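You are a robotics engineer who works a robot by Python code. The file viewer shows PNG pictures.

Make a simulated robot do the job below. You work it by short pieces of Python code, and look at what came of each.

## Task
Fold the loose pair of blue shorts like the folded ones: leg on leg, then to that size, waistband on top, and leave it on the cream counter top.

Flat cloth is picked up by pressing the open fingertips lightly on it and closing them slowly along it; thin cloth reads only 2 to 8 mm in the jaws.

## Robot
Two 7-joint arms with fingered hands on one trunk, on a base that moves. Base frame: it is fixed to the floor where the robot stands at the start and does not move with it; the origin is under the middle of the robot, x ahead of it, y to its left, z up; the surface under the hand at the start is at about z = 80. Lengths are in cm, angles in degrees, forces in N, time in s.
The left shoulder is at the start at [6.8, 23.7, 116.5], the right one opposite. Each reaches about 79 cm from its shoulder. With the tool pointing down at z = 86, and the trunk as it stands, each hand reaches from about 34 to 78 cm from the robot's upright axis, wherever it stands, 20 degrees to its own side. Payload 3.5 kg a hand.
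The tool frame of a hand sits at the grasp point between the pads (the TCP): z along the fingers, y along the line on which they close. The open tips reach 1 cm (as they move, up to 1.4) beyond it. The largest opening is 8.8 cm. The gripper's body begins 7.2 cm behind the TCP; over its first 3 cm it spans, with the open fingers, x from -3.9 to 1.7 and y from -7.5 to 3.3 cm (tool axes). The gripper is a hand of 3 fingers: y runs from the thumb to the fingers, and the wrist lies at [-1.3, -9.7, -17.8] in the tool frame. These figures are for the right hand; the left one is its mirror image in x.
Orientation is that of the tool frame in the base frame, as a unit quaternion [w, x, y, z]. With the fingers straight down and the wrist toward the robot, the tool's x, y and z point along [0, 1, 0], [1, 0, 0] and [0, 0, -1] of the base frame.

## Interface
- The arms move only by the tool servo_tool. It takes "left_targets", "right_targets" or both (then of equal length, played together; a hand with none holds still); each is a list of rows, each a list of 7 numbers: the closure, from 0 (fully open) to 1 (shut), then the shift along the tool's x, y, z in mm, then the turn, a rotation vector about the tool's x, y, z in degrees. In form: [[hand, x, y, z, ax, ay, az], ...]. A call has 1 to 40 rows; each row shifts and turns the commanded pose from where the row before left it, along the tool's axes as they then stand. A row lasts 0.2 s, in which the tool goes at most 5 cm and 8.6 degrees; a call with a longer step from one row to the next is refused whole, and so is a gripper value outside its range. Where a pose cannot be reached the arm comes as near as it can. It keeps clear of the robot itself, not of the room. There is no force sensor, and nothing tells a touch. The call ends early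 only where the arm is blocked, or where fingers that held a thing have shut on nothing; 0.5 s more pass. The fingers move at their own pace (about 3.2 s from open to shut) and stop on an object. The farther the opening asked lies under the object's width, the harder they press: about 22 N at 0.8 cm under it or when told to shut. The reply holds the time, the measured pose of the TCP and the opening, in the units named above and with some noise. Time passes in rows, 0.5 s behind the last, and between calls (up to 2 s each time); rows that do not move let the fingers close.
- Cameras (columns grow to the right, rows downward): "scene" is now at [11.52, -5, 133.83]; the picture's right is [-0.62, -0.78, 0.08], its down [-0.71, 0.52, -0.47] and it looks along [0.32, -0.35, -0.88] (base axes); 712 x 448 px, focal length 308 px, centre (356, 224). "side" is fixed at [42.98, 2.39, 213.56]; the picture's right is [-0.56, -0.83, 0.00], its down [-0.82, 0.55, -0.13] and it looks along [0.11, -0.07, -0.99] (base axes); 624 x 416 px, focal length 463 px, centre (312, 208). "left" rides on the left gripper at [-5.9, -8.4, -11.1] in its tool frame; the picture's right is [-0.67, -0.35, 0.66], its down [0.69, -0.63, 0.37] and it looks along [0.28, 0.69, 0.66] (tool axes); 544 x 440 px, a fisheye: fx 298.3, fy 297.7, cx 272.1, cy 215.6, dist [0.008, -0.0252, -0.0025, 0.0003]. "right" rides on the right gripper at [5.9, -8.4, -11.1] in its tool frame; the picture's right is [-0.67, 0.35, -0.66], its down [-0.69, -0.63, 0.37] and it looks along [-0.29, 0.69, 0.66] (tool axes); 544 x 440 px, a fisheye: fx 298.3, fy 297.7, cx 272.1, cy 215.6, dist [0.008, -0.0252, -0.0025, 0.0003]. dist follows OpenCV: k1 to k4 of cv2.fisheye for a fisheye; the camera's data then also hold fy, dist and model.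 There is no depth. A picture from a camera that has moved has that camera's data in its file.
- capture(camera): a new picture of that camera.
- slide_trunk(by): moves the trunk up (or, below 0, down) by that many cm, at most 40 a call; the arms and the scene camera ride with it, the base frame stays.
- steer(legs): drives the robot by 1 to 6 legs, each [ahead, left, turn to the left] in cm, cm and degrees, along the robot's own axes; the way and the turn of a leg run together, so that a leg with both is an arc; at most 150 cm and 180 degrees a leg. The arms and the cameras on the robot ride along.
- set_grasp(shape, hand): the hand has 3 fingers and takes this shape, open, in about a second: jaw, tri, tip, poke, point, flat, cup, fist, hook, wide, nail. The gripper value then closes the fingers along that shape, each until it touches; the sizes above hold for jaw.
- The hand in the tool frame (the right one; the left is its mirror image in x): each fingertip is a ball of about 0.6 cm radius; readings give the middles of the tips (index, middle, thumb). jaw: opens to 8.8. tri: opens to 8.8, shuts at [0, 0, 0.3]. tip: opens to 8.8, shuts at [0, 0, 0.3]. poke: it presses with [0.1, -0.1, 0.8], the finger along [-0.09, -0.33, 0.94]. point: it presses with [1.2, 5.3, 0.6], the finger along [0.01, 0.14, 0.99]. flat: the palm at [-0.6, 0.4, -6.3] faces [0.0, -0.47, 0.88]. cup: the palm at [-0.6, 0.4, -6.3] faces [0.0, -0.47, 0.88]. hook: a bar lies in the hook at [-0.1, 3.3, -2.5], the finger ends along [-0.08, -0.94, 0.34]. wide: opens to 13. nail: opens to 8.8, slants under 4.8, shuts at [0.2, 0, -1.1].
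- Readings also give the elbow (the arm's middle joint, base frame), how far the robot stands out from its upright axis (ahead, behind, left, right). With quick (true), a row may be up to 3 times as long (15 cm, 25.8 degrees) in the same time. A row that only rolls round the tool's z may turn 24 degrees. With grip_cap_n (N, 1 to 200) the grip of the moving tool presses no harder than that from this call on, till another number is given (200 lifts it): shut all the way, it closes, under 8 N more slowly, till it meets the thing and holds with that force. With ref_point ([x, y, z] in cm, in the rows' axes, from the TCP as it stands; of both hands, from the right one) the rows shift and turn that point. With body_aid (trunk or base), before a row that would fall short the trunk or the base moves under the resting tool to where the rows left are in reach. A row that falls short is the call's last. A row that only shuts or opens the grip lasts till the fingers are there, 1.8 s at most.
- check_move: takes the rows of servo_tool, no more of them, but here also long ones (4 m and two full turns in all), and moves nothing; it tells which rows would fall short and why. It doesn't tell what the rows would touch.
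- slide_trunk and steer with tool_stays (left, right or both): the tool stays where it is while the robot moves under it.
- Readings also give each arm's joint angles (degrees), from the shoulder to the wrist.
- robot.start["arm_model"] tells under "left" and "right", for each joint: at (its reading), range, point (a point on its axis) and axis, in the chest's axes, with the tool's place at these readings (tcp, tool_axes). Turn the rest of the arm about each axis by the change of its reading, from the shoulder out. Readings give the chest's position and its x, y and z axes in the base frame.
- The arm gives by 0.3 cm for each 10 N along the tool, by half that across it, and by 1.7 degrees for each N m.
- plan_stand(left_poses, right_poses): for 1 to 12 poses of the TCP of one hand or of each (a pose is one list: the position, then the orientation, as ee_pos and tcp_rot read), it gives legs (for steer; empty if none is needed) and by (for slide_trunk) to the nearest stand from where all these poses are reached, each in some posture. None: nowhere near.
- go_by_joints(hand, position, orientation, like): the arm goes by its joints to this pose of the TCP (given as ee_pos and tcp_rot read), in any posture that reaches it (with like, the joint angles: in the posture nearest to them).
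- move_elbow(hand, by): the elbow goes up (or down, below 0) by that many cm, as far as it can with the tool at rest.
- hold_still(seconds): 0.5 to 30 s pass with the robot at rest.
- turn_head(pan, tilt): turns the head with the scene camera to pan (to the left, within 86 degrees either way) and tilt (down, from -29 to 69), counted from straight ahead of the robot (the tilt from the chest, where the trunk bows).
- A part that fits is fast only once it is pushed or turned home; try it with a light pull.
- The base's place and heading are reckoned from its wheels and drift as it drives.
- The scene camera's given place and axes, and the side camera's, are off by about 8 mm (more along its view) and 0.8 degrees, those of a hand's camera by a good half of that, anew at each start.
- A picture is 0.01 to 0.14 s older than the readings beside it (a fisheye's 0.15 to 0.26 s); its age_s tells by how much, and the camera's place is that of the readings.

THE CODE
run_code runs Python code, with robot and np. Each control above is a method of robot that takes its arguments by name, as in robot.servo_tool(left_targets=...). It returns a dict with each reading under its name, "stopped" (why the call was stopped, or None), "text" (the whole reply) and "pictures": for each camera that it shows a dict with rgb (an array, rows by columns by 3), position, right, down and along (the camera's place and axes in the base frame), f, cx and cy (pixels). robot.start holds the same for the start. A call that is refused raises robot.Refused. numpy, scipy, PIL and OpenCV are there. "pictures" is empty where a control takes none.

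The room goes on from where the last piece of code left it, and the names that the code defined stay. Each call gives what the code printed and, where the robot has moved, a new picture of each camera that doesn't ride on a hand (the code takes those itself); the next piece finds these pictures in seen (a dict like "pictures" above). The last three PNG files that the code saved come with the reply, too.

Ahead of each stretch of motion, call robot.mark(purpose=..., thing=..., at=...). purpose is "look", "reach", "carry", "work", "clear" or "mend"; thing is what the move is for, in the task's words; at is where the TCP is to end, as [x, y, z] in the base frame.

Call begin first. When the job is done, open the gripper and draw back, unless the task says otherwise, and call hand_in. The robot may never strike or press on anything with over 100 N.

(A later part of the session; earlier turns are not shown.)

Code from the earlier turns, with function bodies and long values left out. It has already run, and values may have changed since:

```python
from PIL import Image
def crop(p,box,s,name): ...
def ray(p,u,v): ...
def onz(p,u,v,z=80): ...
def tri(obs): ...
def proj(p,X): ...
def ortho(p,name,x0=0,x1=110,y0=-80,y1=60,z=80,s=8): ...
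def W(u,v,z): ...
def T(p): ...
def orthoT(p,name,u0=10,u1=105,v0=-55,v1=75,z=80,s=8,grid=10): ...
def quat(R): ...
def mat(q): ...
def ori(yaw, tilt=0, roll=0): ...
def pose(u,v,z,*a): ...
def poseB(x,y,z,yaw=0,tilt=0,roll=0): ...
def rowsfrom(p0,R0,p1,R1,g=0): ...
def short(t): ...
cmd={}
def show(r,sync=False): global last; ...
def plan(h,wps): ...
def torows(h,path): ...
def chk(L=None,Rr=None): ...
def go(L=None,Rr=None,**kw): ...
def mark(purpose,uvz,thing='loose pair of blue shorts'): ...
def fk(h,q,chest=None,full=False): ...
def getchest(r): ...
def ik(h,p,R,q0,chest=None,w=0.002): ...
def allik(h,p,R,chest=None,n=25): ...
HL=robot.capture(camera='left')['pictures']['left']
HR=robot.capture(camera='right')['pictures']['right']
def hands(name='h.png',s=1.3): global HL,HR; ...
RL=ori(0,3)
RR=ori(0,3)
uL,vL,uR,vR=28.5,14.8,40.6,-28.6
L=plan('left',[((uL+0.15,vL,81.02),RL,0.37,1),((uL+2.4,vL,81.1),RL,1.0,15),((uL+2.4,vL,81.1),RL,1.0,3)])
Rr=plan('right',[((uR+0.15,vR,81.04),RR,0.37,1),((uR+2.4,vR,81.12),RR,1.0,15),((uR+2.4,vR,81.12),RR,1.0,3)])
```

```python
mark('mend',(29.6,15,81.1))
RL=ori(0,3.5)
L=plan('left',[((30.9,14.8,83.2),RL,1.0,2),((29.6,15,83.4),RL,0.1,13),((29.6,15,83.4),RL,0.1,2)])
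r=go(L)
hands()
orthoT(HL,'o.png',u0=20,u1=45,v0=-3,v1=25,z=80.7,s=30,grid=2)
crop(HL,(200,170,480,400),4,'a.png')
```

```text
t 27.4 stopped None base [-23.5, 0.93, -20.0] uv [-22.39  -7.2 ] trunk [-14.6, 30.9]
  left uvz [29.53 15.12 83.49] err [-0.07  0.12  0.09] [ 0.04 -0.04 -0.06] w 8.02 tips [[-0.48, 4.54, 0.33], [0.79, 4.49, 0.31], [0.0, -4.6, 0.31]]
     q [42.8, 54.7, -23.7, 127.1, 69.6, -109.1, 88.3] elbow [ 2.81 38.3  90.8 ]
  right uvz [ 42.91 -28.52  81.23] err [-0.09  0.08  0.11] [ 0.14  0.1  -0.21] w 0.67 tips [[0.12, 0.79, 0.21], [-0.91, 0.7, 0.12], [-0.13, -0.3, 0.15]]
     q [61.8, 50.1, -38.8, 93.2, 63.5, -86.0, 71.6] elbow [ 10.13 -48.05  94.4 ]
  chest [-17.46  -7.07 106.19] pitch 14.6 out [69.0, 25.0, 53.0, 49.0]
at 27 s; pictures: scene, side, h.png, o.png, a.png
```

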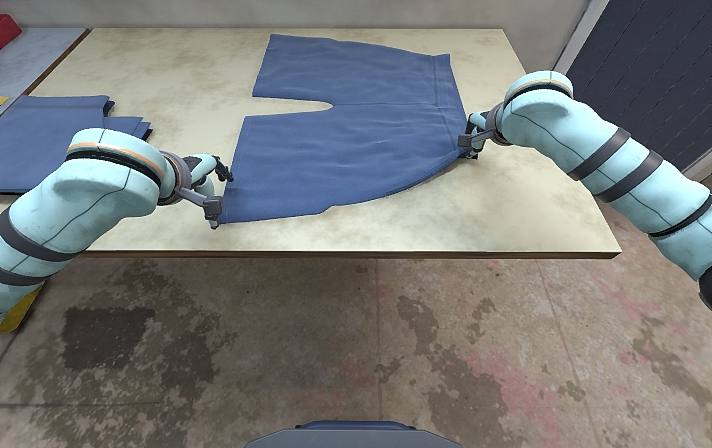

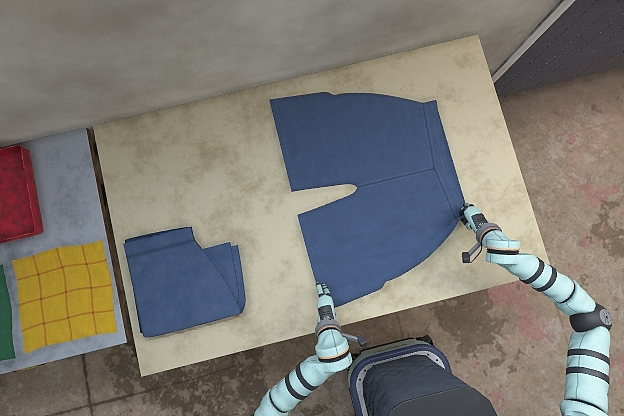

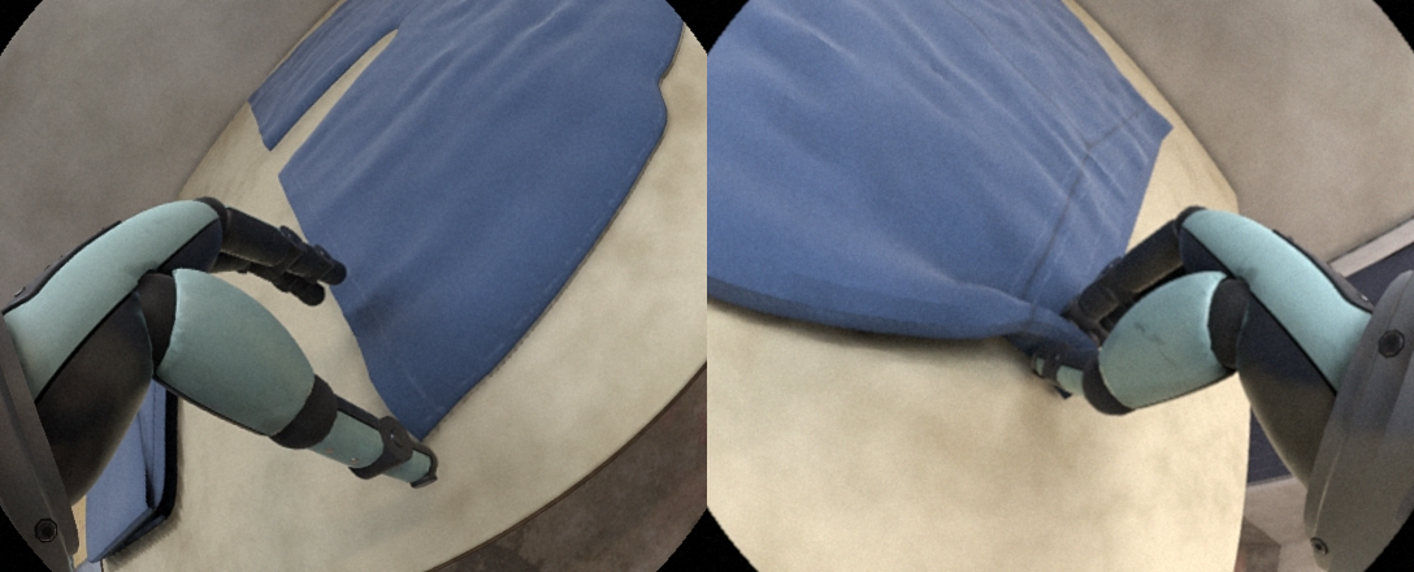

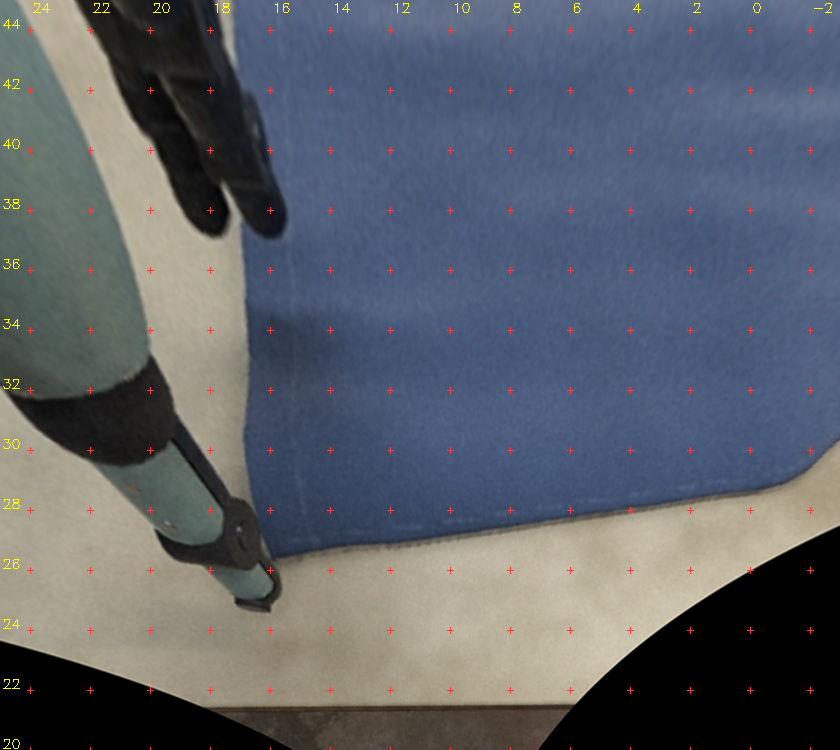

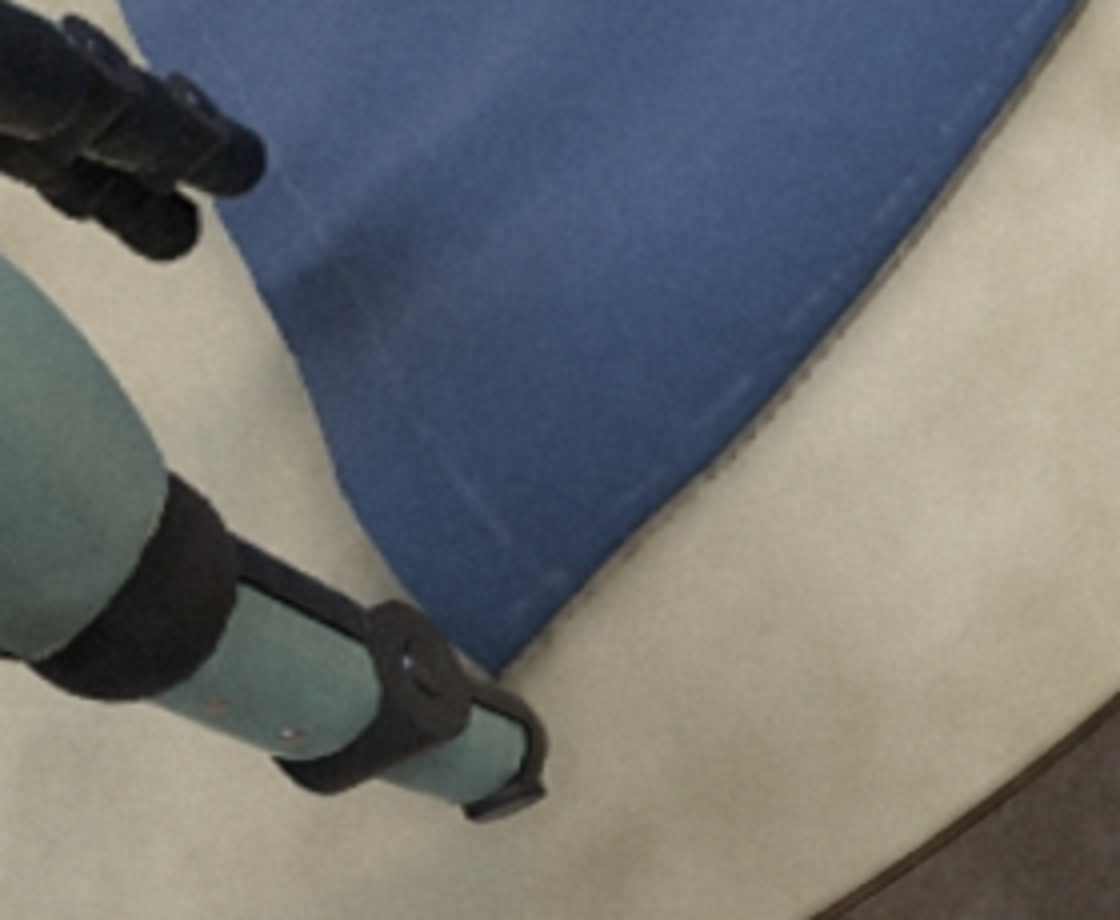

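```python
RL=ori(0,2); uL,vL=30.2,14.0
mark('mend',(uL+2.5,vL,81.0))
L=plan('left',[((uL,vL,82),RL,0.03,3),((uL,vL,80.9),RL,0.03,3),((uL,vL,80.9),RL,0.03,1),((uL+1.0,vL,80.9),RL,0.37,9)])
r=go(L)
hands()
crop(HL,(200,170,480,400),4,'a.png')
```

```text
t 31.1 stopped None base [-23.5, 0.93, -20.0] uv [-22.39  -7.2 ] trunk [-14.6, 30.9]
  left uvz [31.18 14.08 81.07] err [-0.02  0.08  0.17] [-0.06 -0.05  0.01] w 5.45 tips [[-0.5, 3.9, 0.31], [0.87, 3.77, 0.27], [-0.01, -3.16, 0.31]]
     q [43.9, 51.1, -26.8, 121.4, 65.5, -106.3, 85.4] elbow [ 3.68 36.8  89.6 ]
  right uvz [ 42.9  -28.54  81.22] err [-0.1   0.06  0.1 ] [ 0.14  0.1  -0.21] w 0.6 tips [[0.12, 0.79, 0.21], [-0.91, 0.7, 0.12], [-0.02, -0.4, 0.09]]
     q [61.8, 50.0, -38.8, 93.2, 63.5, -86.0, 71.5] elbow [ 10.13 -48.05  94.4 ]
  chest [-17.48  -7.1  106.2 ] pitch 14.6 out [69.0, 25.0, 51.0, 49.0]
at 31 s; pictures: scene, side, h.png, a.png
```

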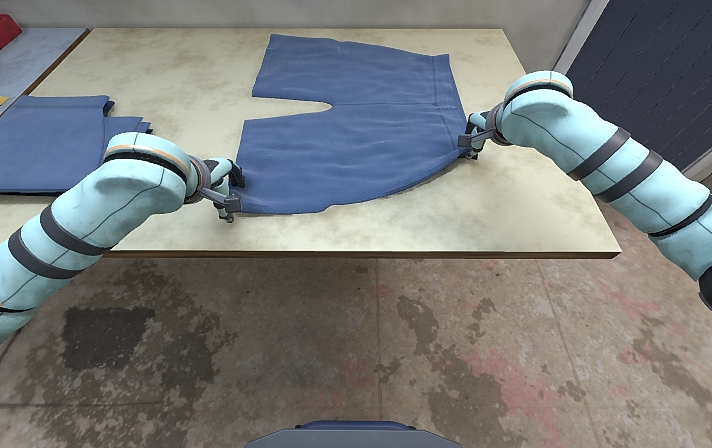

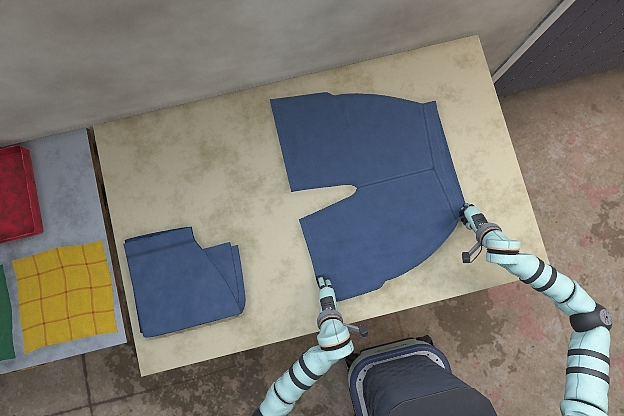

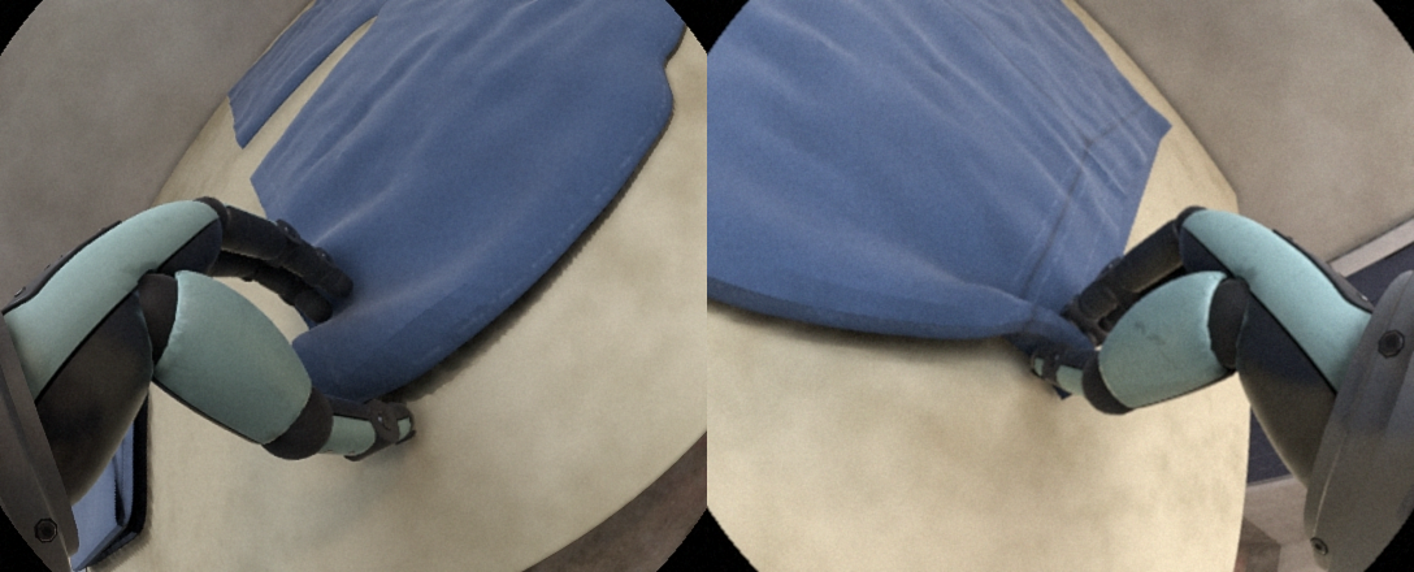

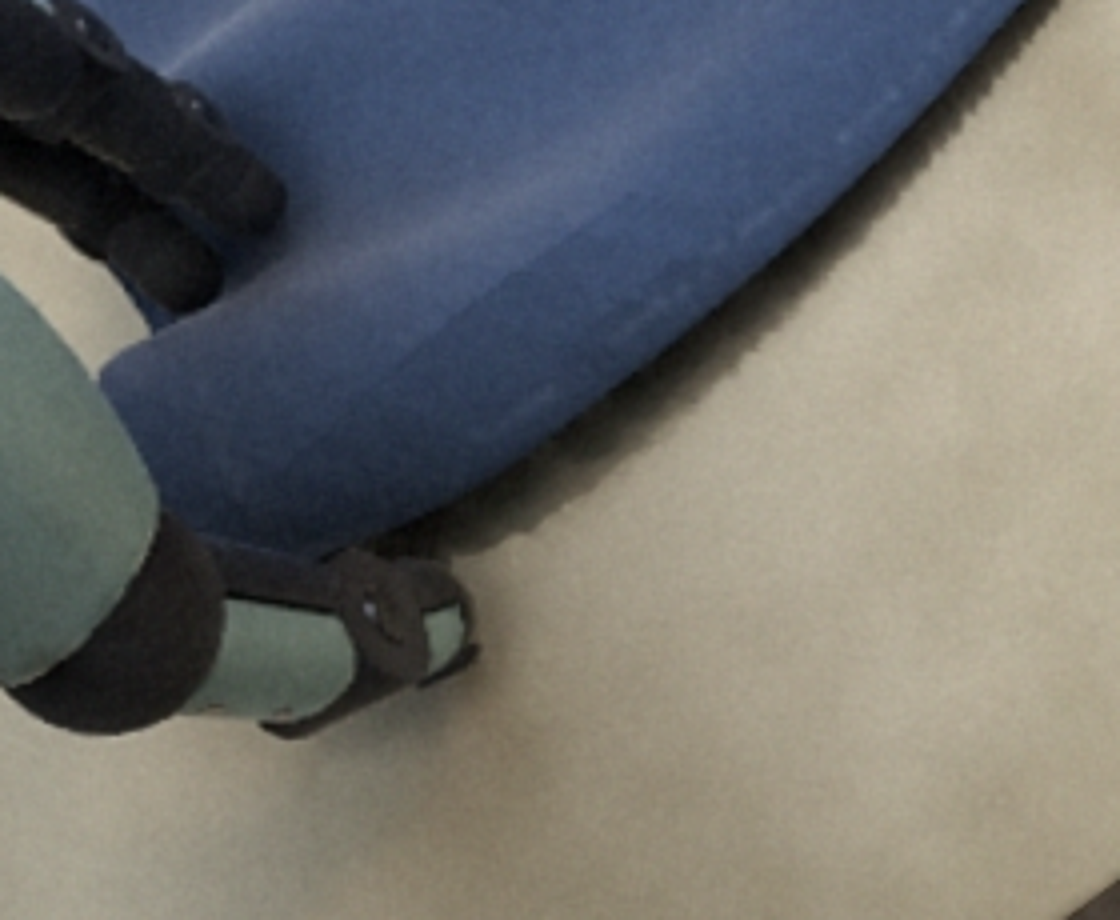

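```python
L=plan('left',[((uL+3.4,vL,81.05),RL,1.0,14),((uL+3.4,vL,81.05),RL,1.0,3)])
r=go(L)
hands()
crop(HL,(180,150,460,380),4,'a.png')
orthoT(robot.capture(camera='side')['pictures']['side'],'o.png',u0=15,u1=100,v0=-50,v1=35,s=10,grid=5)
```

```text
t 35.3 stopped None base [-23.5, 0.93, -20.0] uv [-22.39  -7.2 ] trunk [-14.6, 30.9]
  left uvz [33.49 14.09 81.28] err [-0.11  0.09  0.23] [-0.23 -0.02  0.1 ] w 0.53 tips [[-0.12, 0.76, 0.3], [0.98, 0.73, 0.33], [-0.04, -0.5, 0.08]]
     q [46.7, 49.6, -27.1, 116.2, 64.9, -104.1, 82.1] elbow [ 4.87 35.86 89.8 ]
  right uvz [ 42.88 -28.55  81.23] err [-0.12  0.05  0.11] [ 0.14  0.1  -0.21] w 0.55 tips [[0.42, 0.77, 0.27], [-0.75, 0.73, 0.31], [0.04, -0.34, 0.2]]
     q [61.8, 50.0, -38.8, 93.1, 63.5, -85.9, 71.5] elbow [ 10.13 -48.05  94.4 ]
  chest [-17.53  -7.11 106.2 ] pitch 14.6 out [69.0, 25.0, 50.0, 49.0]
at 36 s; pictures: scene, side, h.png, a.png, o.png
```

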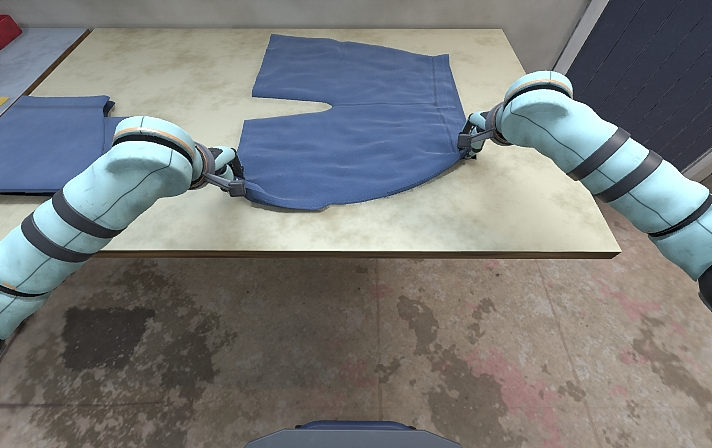

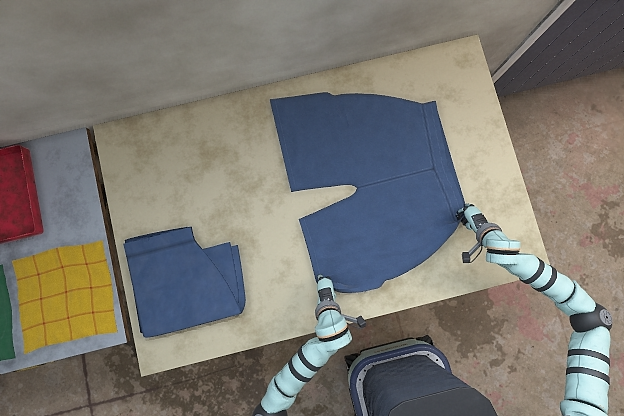

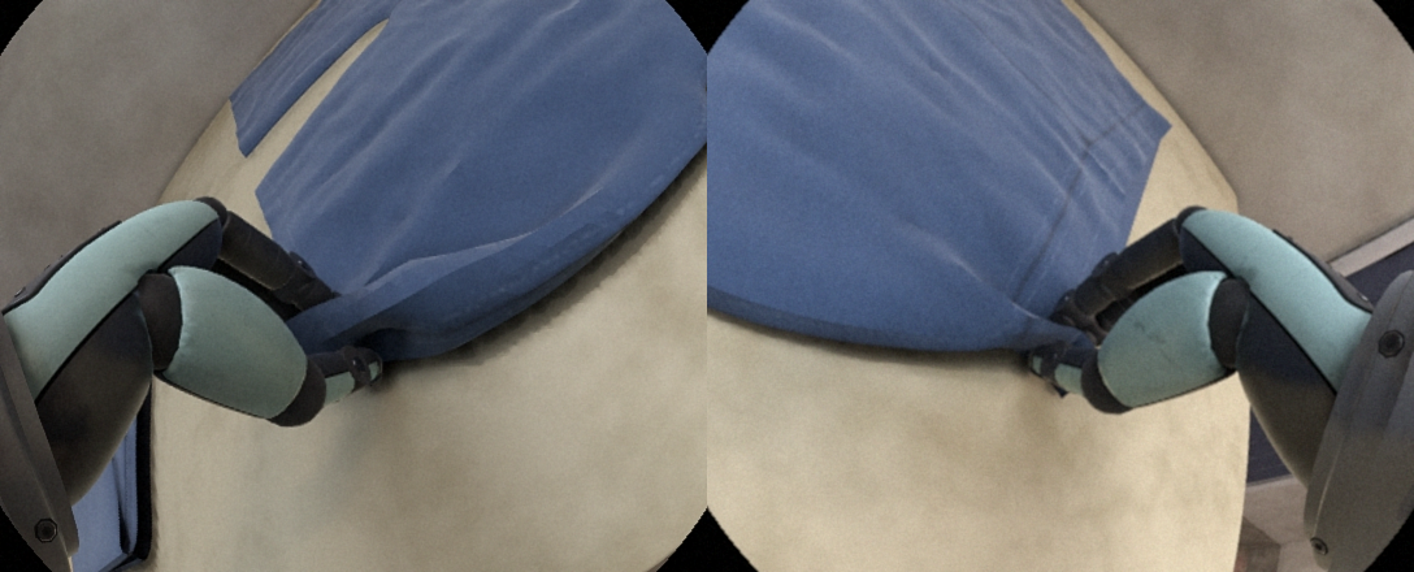

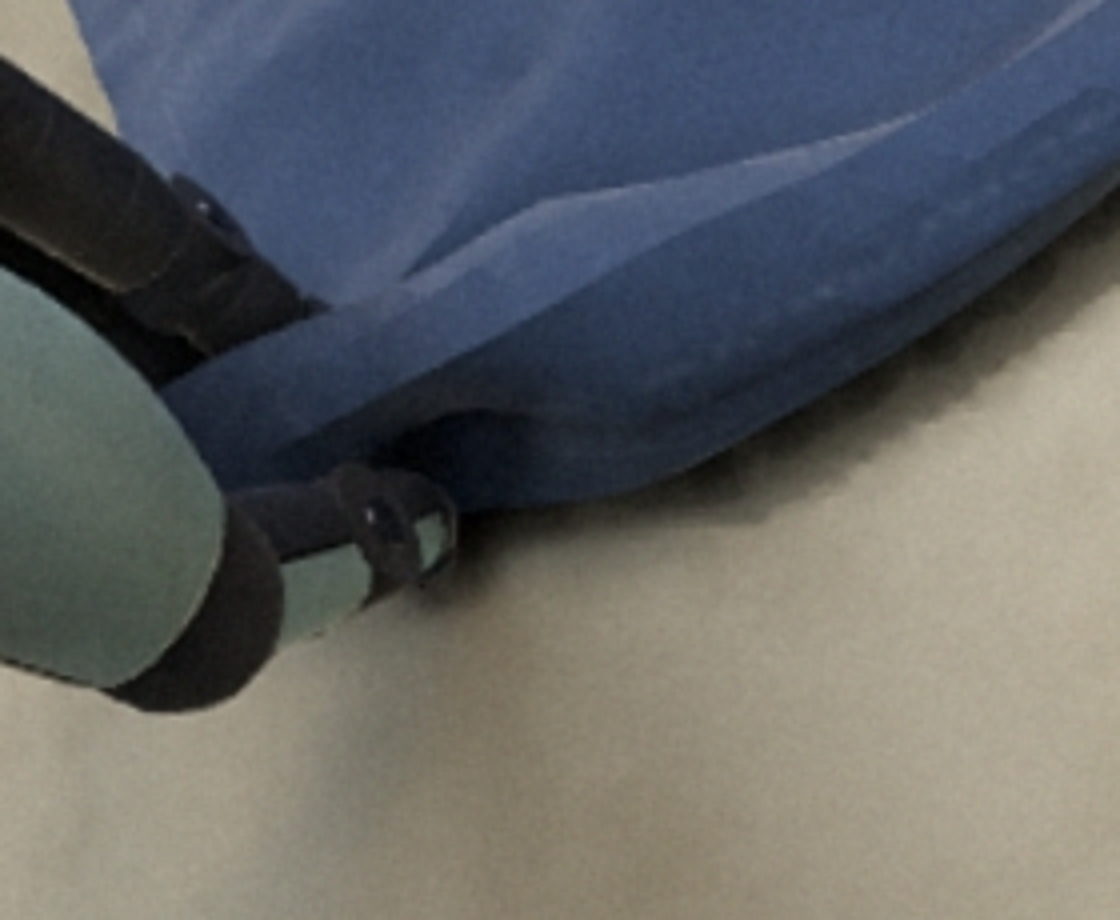

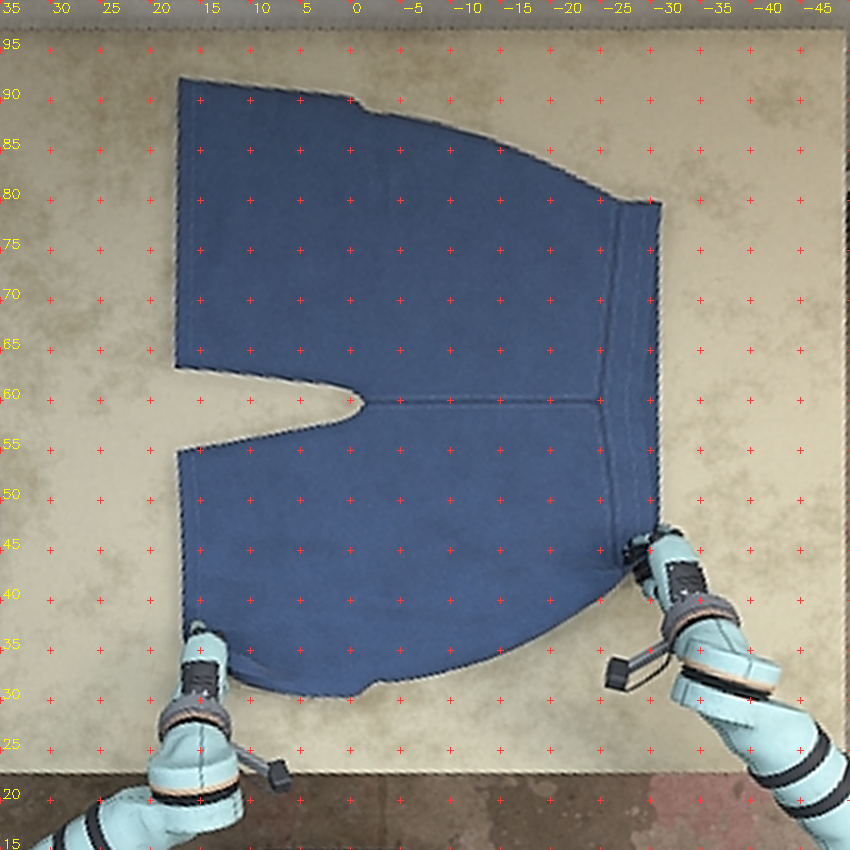

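```python
R0_=ori(0,0)
L=plan('left',[((33.6,14.3,84.5),R0_,1,3),((31.5,14.6,88.5),R0_,1,3),((27.5,14.7,90.8),R0_,1,3),((23,14.7,91.4),R0_,1,4)])
Rr=plan('right',[((42.6,-28.6,83.5),R0_,1,3),((39.8,-28.6,86),R0_,1,3),((35.2,-28.6,87.4),R0_,1,3),((30.3,-28.6,87.8),R0_,1,4)])
chk(L,Rr)
mark('work',(23,14.7,91.4))
r=go(L,Rr)
hands()
orthoT(robot.capture(camera='side')['pictures']['side'],'o.png',u0=15,u1=100,v0=-50,v1=35,s=10,grid=5)
```

```text
left_targets 13 max step mm 15.4 deg 0.7
right_targets 13 max step mm 16.0 deg 1.0
every row is in reach
left fingertips at the last pose, as now bent (base frame): [[27.1, 5.3, 91.1], [27.5, 6.6, 91.1], [26.0, 6.1, 91.3]]
right fingertips at the last pose, as now bent (base frame): [[19.4, -36.4, 87.6], [18.9, -38.4, 87.6], [18.3, -36.9, 87.7]]
t 39.2 stopped None base [-23.5, 0.93, -20.0] uv [-22.39  -7.2 ] trunk [-14.6, 30.9]
  left uvz [23.02 14.74 91.31] err [ 0.02  0.04 -0.09] [0.  0.  0.1] w 0.19 tips [[-0.5, 0.58, 0.3], [0.95, 0.37, 0.23], [-0.08, -0.5, 0.15]]
     q [53.5, 68.2, -22.2, 140.2, 98.6, -122.9, 109.4] elbow [ 3.96 41.27 98.9 ]
  right uvz [ 30.33 -28.58  87.78] err [ 0.03  0.02 -0.02] [ 0.03  0.16 -0.15] w 0.1 tips [[1.09, 0.38, 0.22], [-0.91, 0.55, 0.25], [0.18, -0.36, 0.23]]
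     q [59.3, 66.4, -35.5, 125.0, 83.2, -105.5, 95.7] elbow [  6.16 -54.08  99.2 ]
  chest [-17.4   -7.09 106.2 ] pitch 14.6 out [57.0, 25.0, 56.0, 54.0]
at 40 s; pictures: scene, side, h.png, o.png
```

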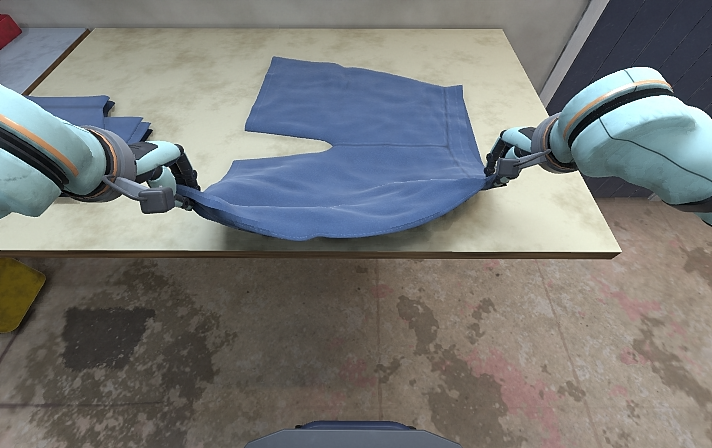

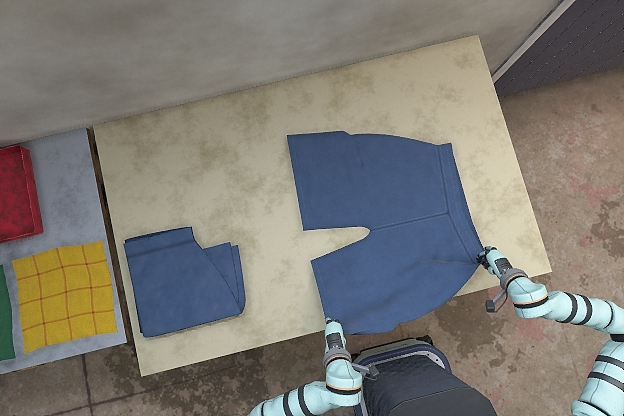

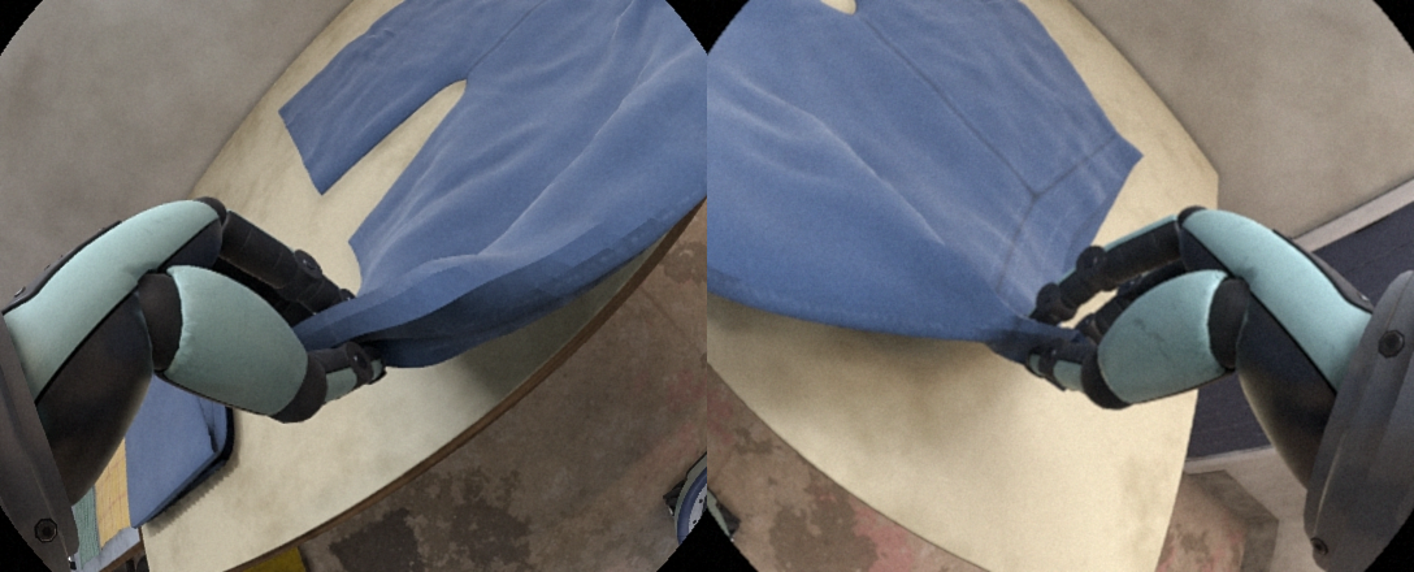

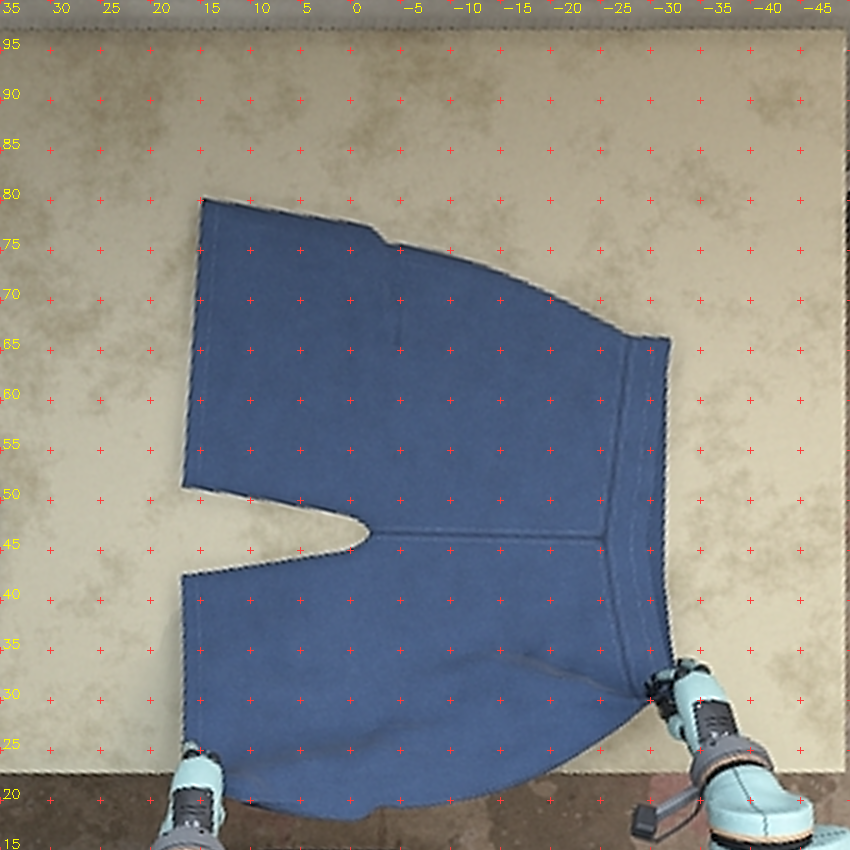

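```python
chk(plan('left',[((72-17,13,83),ori(0,-5),1,1)]),plan('right',[((61-17,-29.2,83),ori(0,-15),1,1)]))
L=plan('left',[((26.2,14.6,95.6),R0_,1,2),((31.3,14.5,100.2),R0_,1,3),((37.5,14.3,103),R0_,1,3)])
Rr=plan('right',[((32,-28.6,89.8),R0_,1,2),((34.6,-28.7,92),R0_,1,3),((37.8,-28.7,93.7),R0_,1,3)])
chk(L,Rr)
mark('work',(71,13,83))
r=go(L,Rr)
if not r['stopped']:
    g=(cmd['left'][2],cmd['right'][2])
    r=robot.steer(legs=[[17.5,0,0]]); show(r,True)
hands()
orthoT(robot.capture(camera='side')['pictures']['side'],'o.png',u0=15,u1=100,v0=-50,v1=35,s=10,grid=5)
```

```text
left_targets 1 max step mm 331.3 deg 5.0
right_targets 1 max step mm 145.3 deg 15.0
every row is in reach
left fingertips at the last pose, as now bent (base frame): [[56.5, -7.3, 82.6], [56.8, -5.8, 82.7], [55.6, -6.5, 82.9]]
right fingertips at the last pose, as now bent (base frame): [[32.0, -41.6, 82.7], [31.5, -43.5, 82.7], [31.0, -42.2, 82.9]]
left_targets 8 max step mm 26.4 deg 0.0
right_targets 8 max step mm 13.1 deg 0.0
every row is in reach
left fingertips at the last pose, as now bent (base frame): [[40.5, -0.1, 102.6], [40.8, 1.4, 102.7], [39.6, 0.7, 102.8]]
right fingertips at the last pose, as now bent (base frame): [[26.4, -39.0, 93.5], [25.9, -41.0, 93.5], [25.4, -39.6, 93.5]]
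t 44.5 stopped None base [-23.5, 0.93, -20.0] uv [-22.39  -7.2 ] trunk [-14.6, 30.9]
  left uvz [ 37.41  14.33 102.93] err [-0.09  0.03 -0.07] [0.  0.  0.1] w 0.17 tips [[-0.5, 0.58, 0.3], [0.95, 0.37, 0.23], [-0.08, -0.5, 0.15]]
     q [80.4, 55.3, -25.4, 101.6, 103.3, -129.6, 91.5] elbow [ 12.97  33.82 103.9 ]
  right uvz [ 37.77 -28.7   93.76] err [-0.03  0.    0.06] [ 0.03  0.16 -0.15] w 0.1 tips [[1.09, 0.38, 0.22], [-0.91, 0.55, 0.25], [0.18, -0.36, 0.23]]
     q [72.0, 60.5, -35.2, 106.5, 89.2, -107.9, 85.4] elbow [ 10.45 -50.68 101.6 ]
  chest [-17.39  -7.11 106.2 ] pitch 14.6 out [64.0, 25.0, 49.0, 51.0]
t 46.8 stopped None base [-7.48, -4.89, -19.9] uv [-5.34 -7.16] trunk [-14.6, 30.9]
  left uvz [ 54.77  14.37 102.97] err [0. 0. 0.] [0. 0. 0.] w 0.17 tips [[-0.5, 0.58, 0.3], [0.95, 0.37, 0.23], [-0.08, -0.5, 0.15]]
     q [80.4, 55.3, -25.4, 101.6, 103.3, -129.6, 91.5] elbow [ 30.3   33.88 104.  ]
  right uvz [ 55.13 -28.65  93.77] err [0. 0. 0.] [0. 0. 0.] w 0.1 tips [[1.09, 0.38, 0.22], [-0.91, 0.55, 0.25], [0.18, -0.36, 0.23]]
     q [72.0, 60.6, -35.2, 106.6, 89.2, -107.9, 85.5] elbow [ 27.83 -50.73 101.6 ]
  chest [ -0.01  -7.07 106.2 ] pitch 14.7 out [64.0, 24.0, 49.0, 51.0]
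at 48 s; pictures: scene, side, h.png, o.png
```

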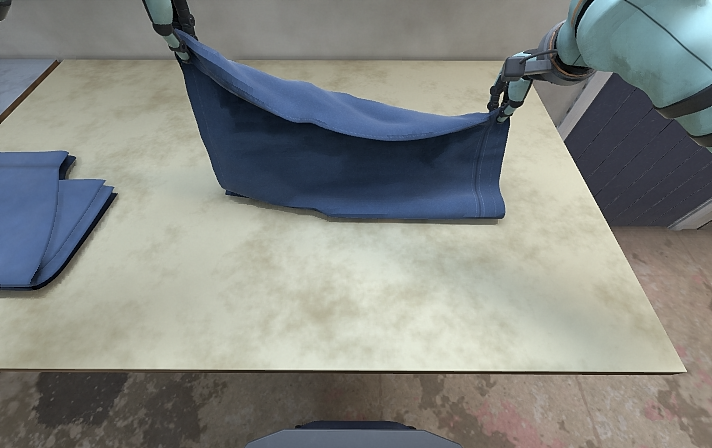

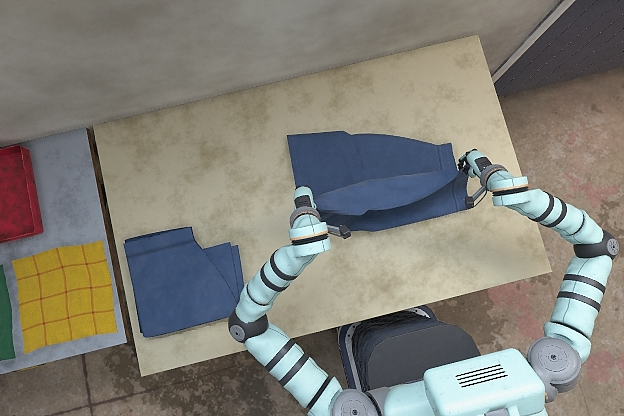

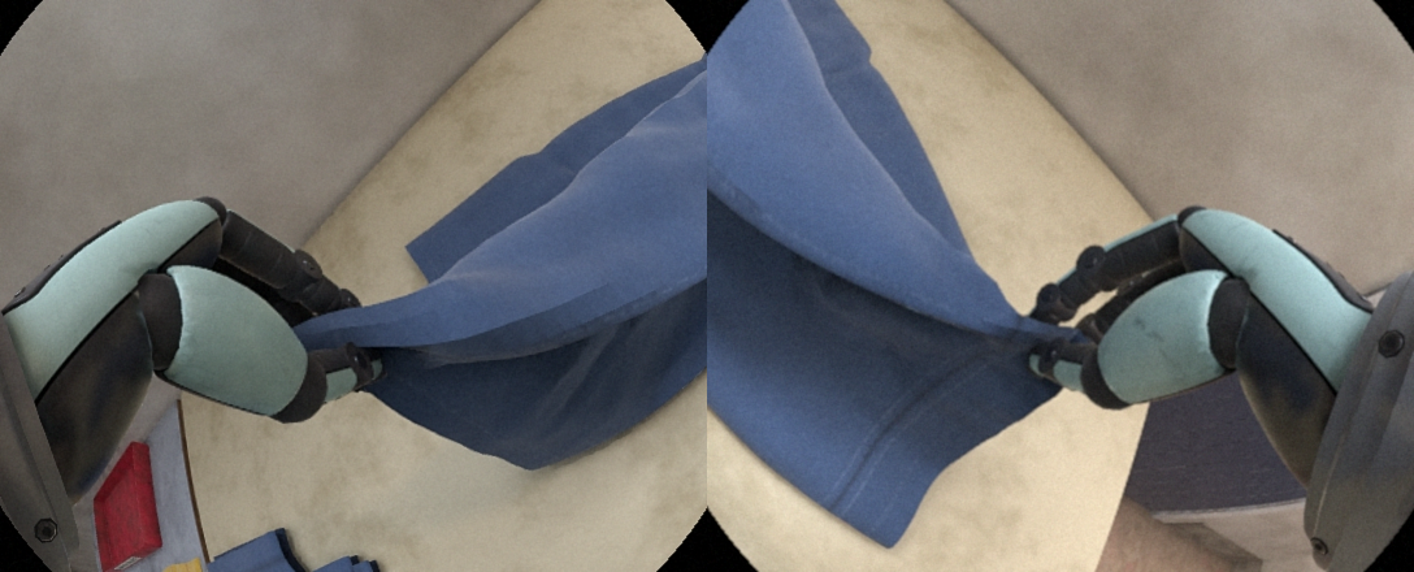

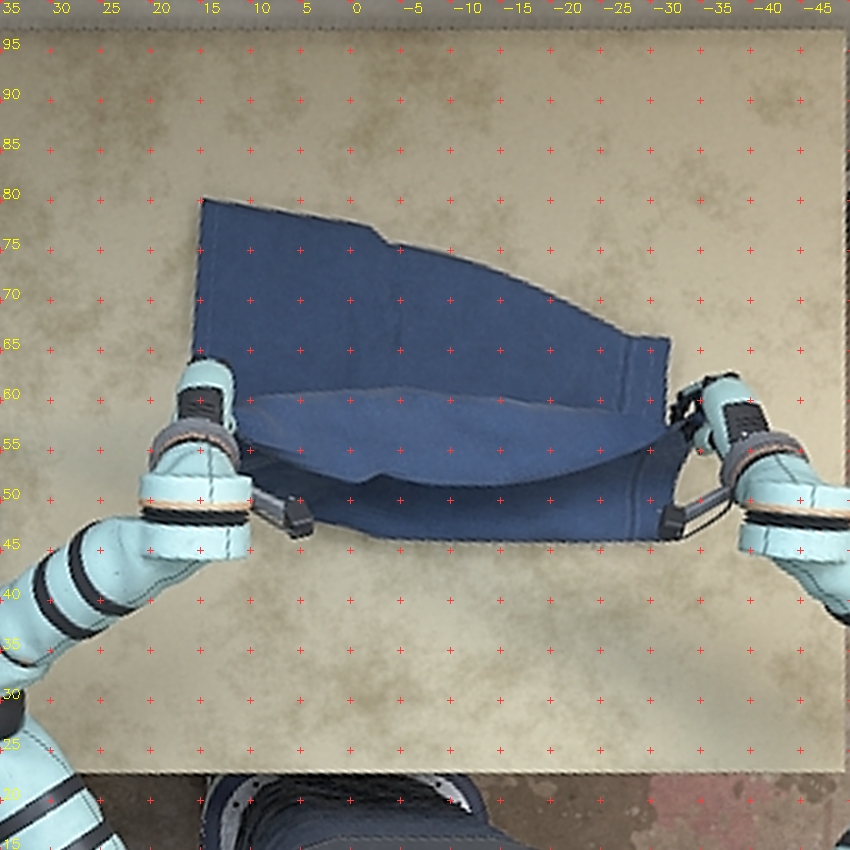

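```python
def ok1(h,uvz,R):
    p,R0,_=cmd[h]
    return short(robot.check_move(**{h+'_targets':rowsfrom(p,R0,W(*uvz),R,1)})['text'])
for uvz in [(60,14,99.5),(64.5,13.5,95),(68,13.2,89.5),(70.5,13,84)]:
    print(uvz,[(t,ok1('left',uvz,ori(0,t))) for t in (-5,-10,-15,-20,-30,-40)])
for uvz in [(57.5,-29,90),(60.5,-29.2,84)]:
    print(uvz,[(t,ok1('right',uvz,ori(0,t))) for t in (-10,-20,-30,-40,-50)])
C4=seen['scene']
orthoT(C4,'o.png',u0=15,u1=100,v0=-50,v1=35,s=10,grid=5)
a=orthoT(HL,None,u0=60,u1=90,v0=0,v1=25,z=80.7,s=16,grid=5);b=orthoT(HR,None,u0=50,u1=80,v0=-40,v1=-15,z=80.7,s=16,grid=5)
Image.fromarray(np.hstack([a,b])).save('a.png')
```

```text
(60, 14, 99.5) [(-5, 'ok'), (-10, 'ok'), (-15, 'ok'), (-20, 'ok'), (-30, 'ok'), (-40, 'ok')]
(64.5, 13.5, 95) [(-5, 'ok'), (-10, 'ok'), (-15, 'ok'), (-20, 'ok'), (-30, 'T-5.0'), (-40, 'no')]
(68, 13.2, 89.5) [(-5, 'ok'), (-10, 'ok'), (-15, 'ok'), (-20, 'ok'), (-30, 'no'), (-40, 'no')]
(70.5, 13, 84) [(-5, 'ok'), (-10, 'ok'), (-15, 'T-5.0'), (-20, 'T-5.0'), (-30, 'no'), (-40, 'no')]
(57.5, -29, 90) [(-10, 'ok'), (-20, 'ok'), (-30, 'ok'), (-40, 'ok'), (-50, 'ok')]
(60.5, -29.2, 84) [(-10, 'ok'), (-20, 'ok'), (-30, 'ok'), (-40, 'ok'), (-50, 'T-10.0')]
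at 48 s; pictures: scene, side, o.png, a.png
```

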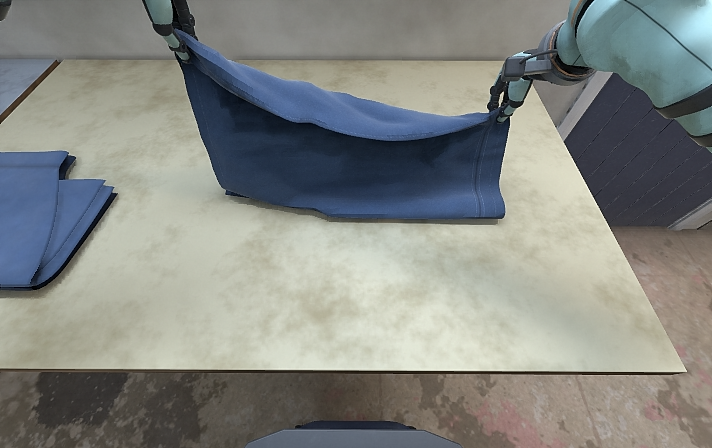

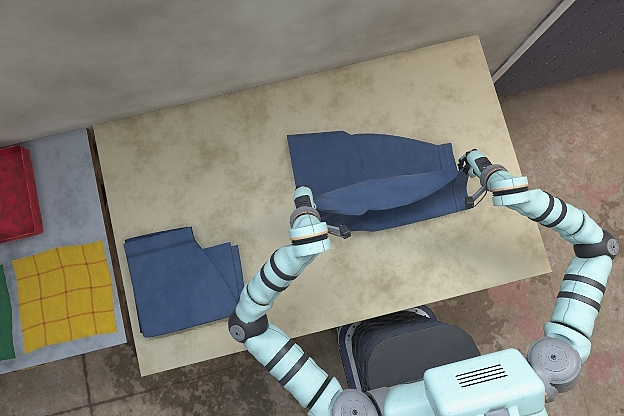

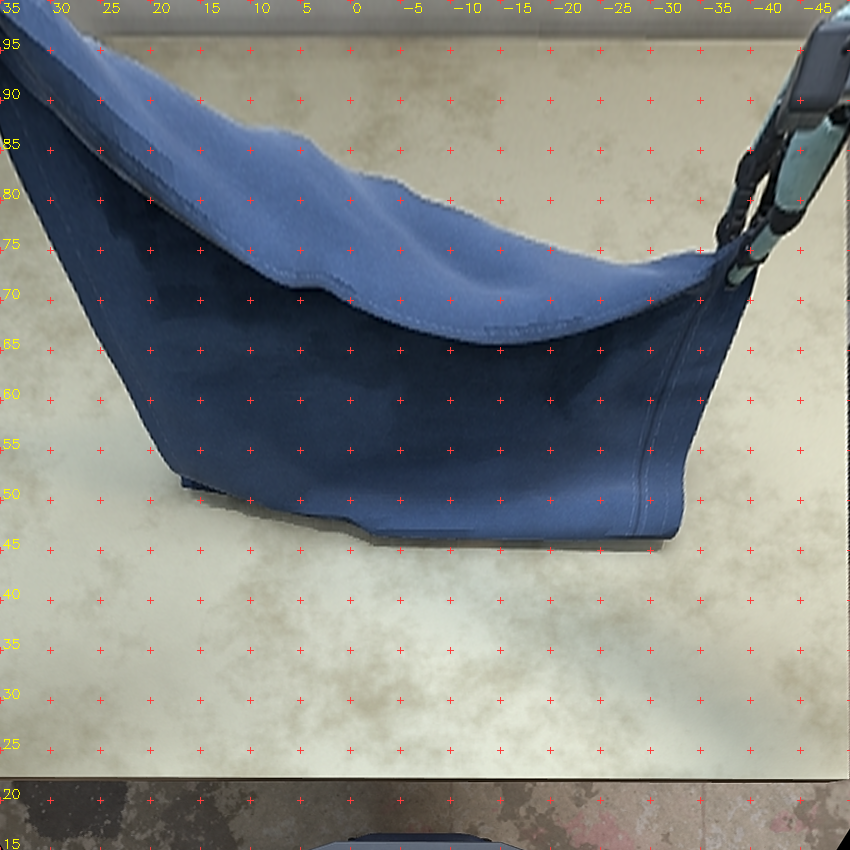

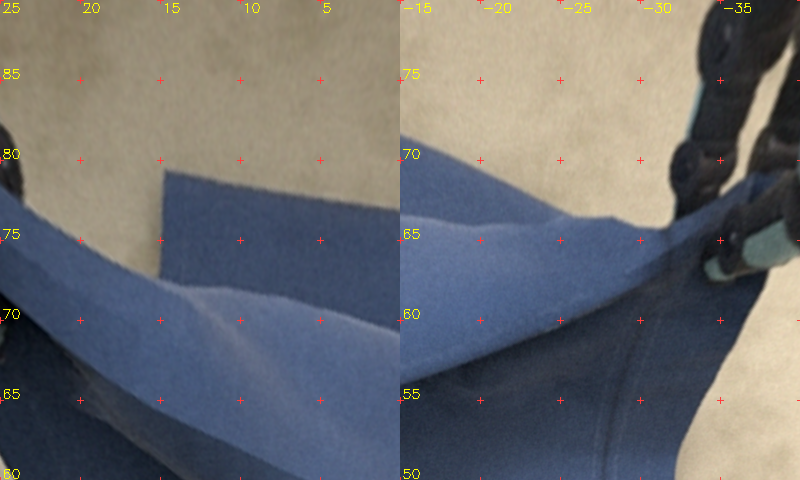

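```python
L=plan('left',[((60,13.9,100),ori(0,-20),1,3),((64.5,13.5,95.5),ori(0,-22),1,3),((68,13.1,90),ori(0,-18),1,3),((70,12.8,86),ori(0,-12),1,3)])
Rr=plan('right',[((57,-28.9,91.5),ori(0,-20),1,3),((58.7,-29,89),ori(0,-33),1,3),((60,-29.1,86.7),ori(0,-38),1,3),((60.5,-29.2,85.2),ori(0,-38),1,3)])
chk(L,Rr)
r=go(L,Rr)
hands()
def top(name='o.png',**k):
    kw=dict(u0=30,u1=90,v0=-45,v1=35,s=12,grid=5,z=81); kw.update(k)
    return orthoT(robot.capture(camera='side')['pictures']['side'],name,**kw)
top()
```

```text
left_targets 12 max step mm 21.8 deg 6.7
right_targets 12 max step mm 10.1 deg 6.7
every row is in reach
left fingertips at the last pose, as now bent (base frame): [[70.5, -12.7, 85.5], [70.8, -11.2, 85.7], [69.6, -11.9, 86.0]]
right fingertips at the last pose, as now bent (base frame): [[47.4, -47.3, 84.8], [46.9, -49.2, 84.6], [46.5, -47.9, 85.3]]
t 51.1 stopped None base [-7.49, -4.89, -19.9] uv [-5.35 -7.17] trunk [-14.6, 30.9]
  left uvz [70.27 12.82 85.96] err [ 0.27  0.02 -0.04] [0.16 0.25 0.1 ] w 0.17 tips [[-0.5, 0.58, 0.3], [1.02, 0.32, 0.16], [-0.08, -0.5, 0.15]]
     q [92.6, 27.4, -37.3, 28.7, 74.7, -87.0, 40.1] elbow [ 35.71  18.82 103.8 ]
  right uvz [ 60.54 -29.18  85.13] err [ 0.04  0.02 -0.07] [-0.13 -0.09  0.26] w 0.1 tips [[1.09, 0.38, 0.22], [-0.87, 0.5, 0.17], [0.18, -0.36, 0.23]]
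     q [90.1, 34.7, -46.3, 37.7, 107.6, -120.5, 59.2] elbow [ 35.33 -36.59 103.3 ]
  chest [  0.08  -7.09 106.2 ] pitch 14.7 out [80.0, 24.0, 33.0, 37.0]
at 51 s; pictures: scene, side, h.png, o.png
```

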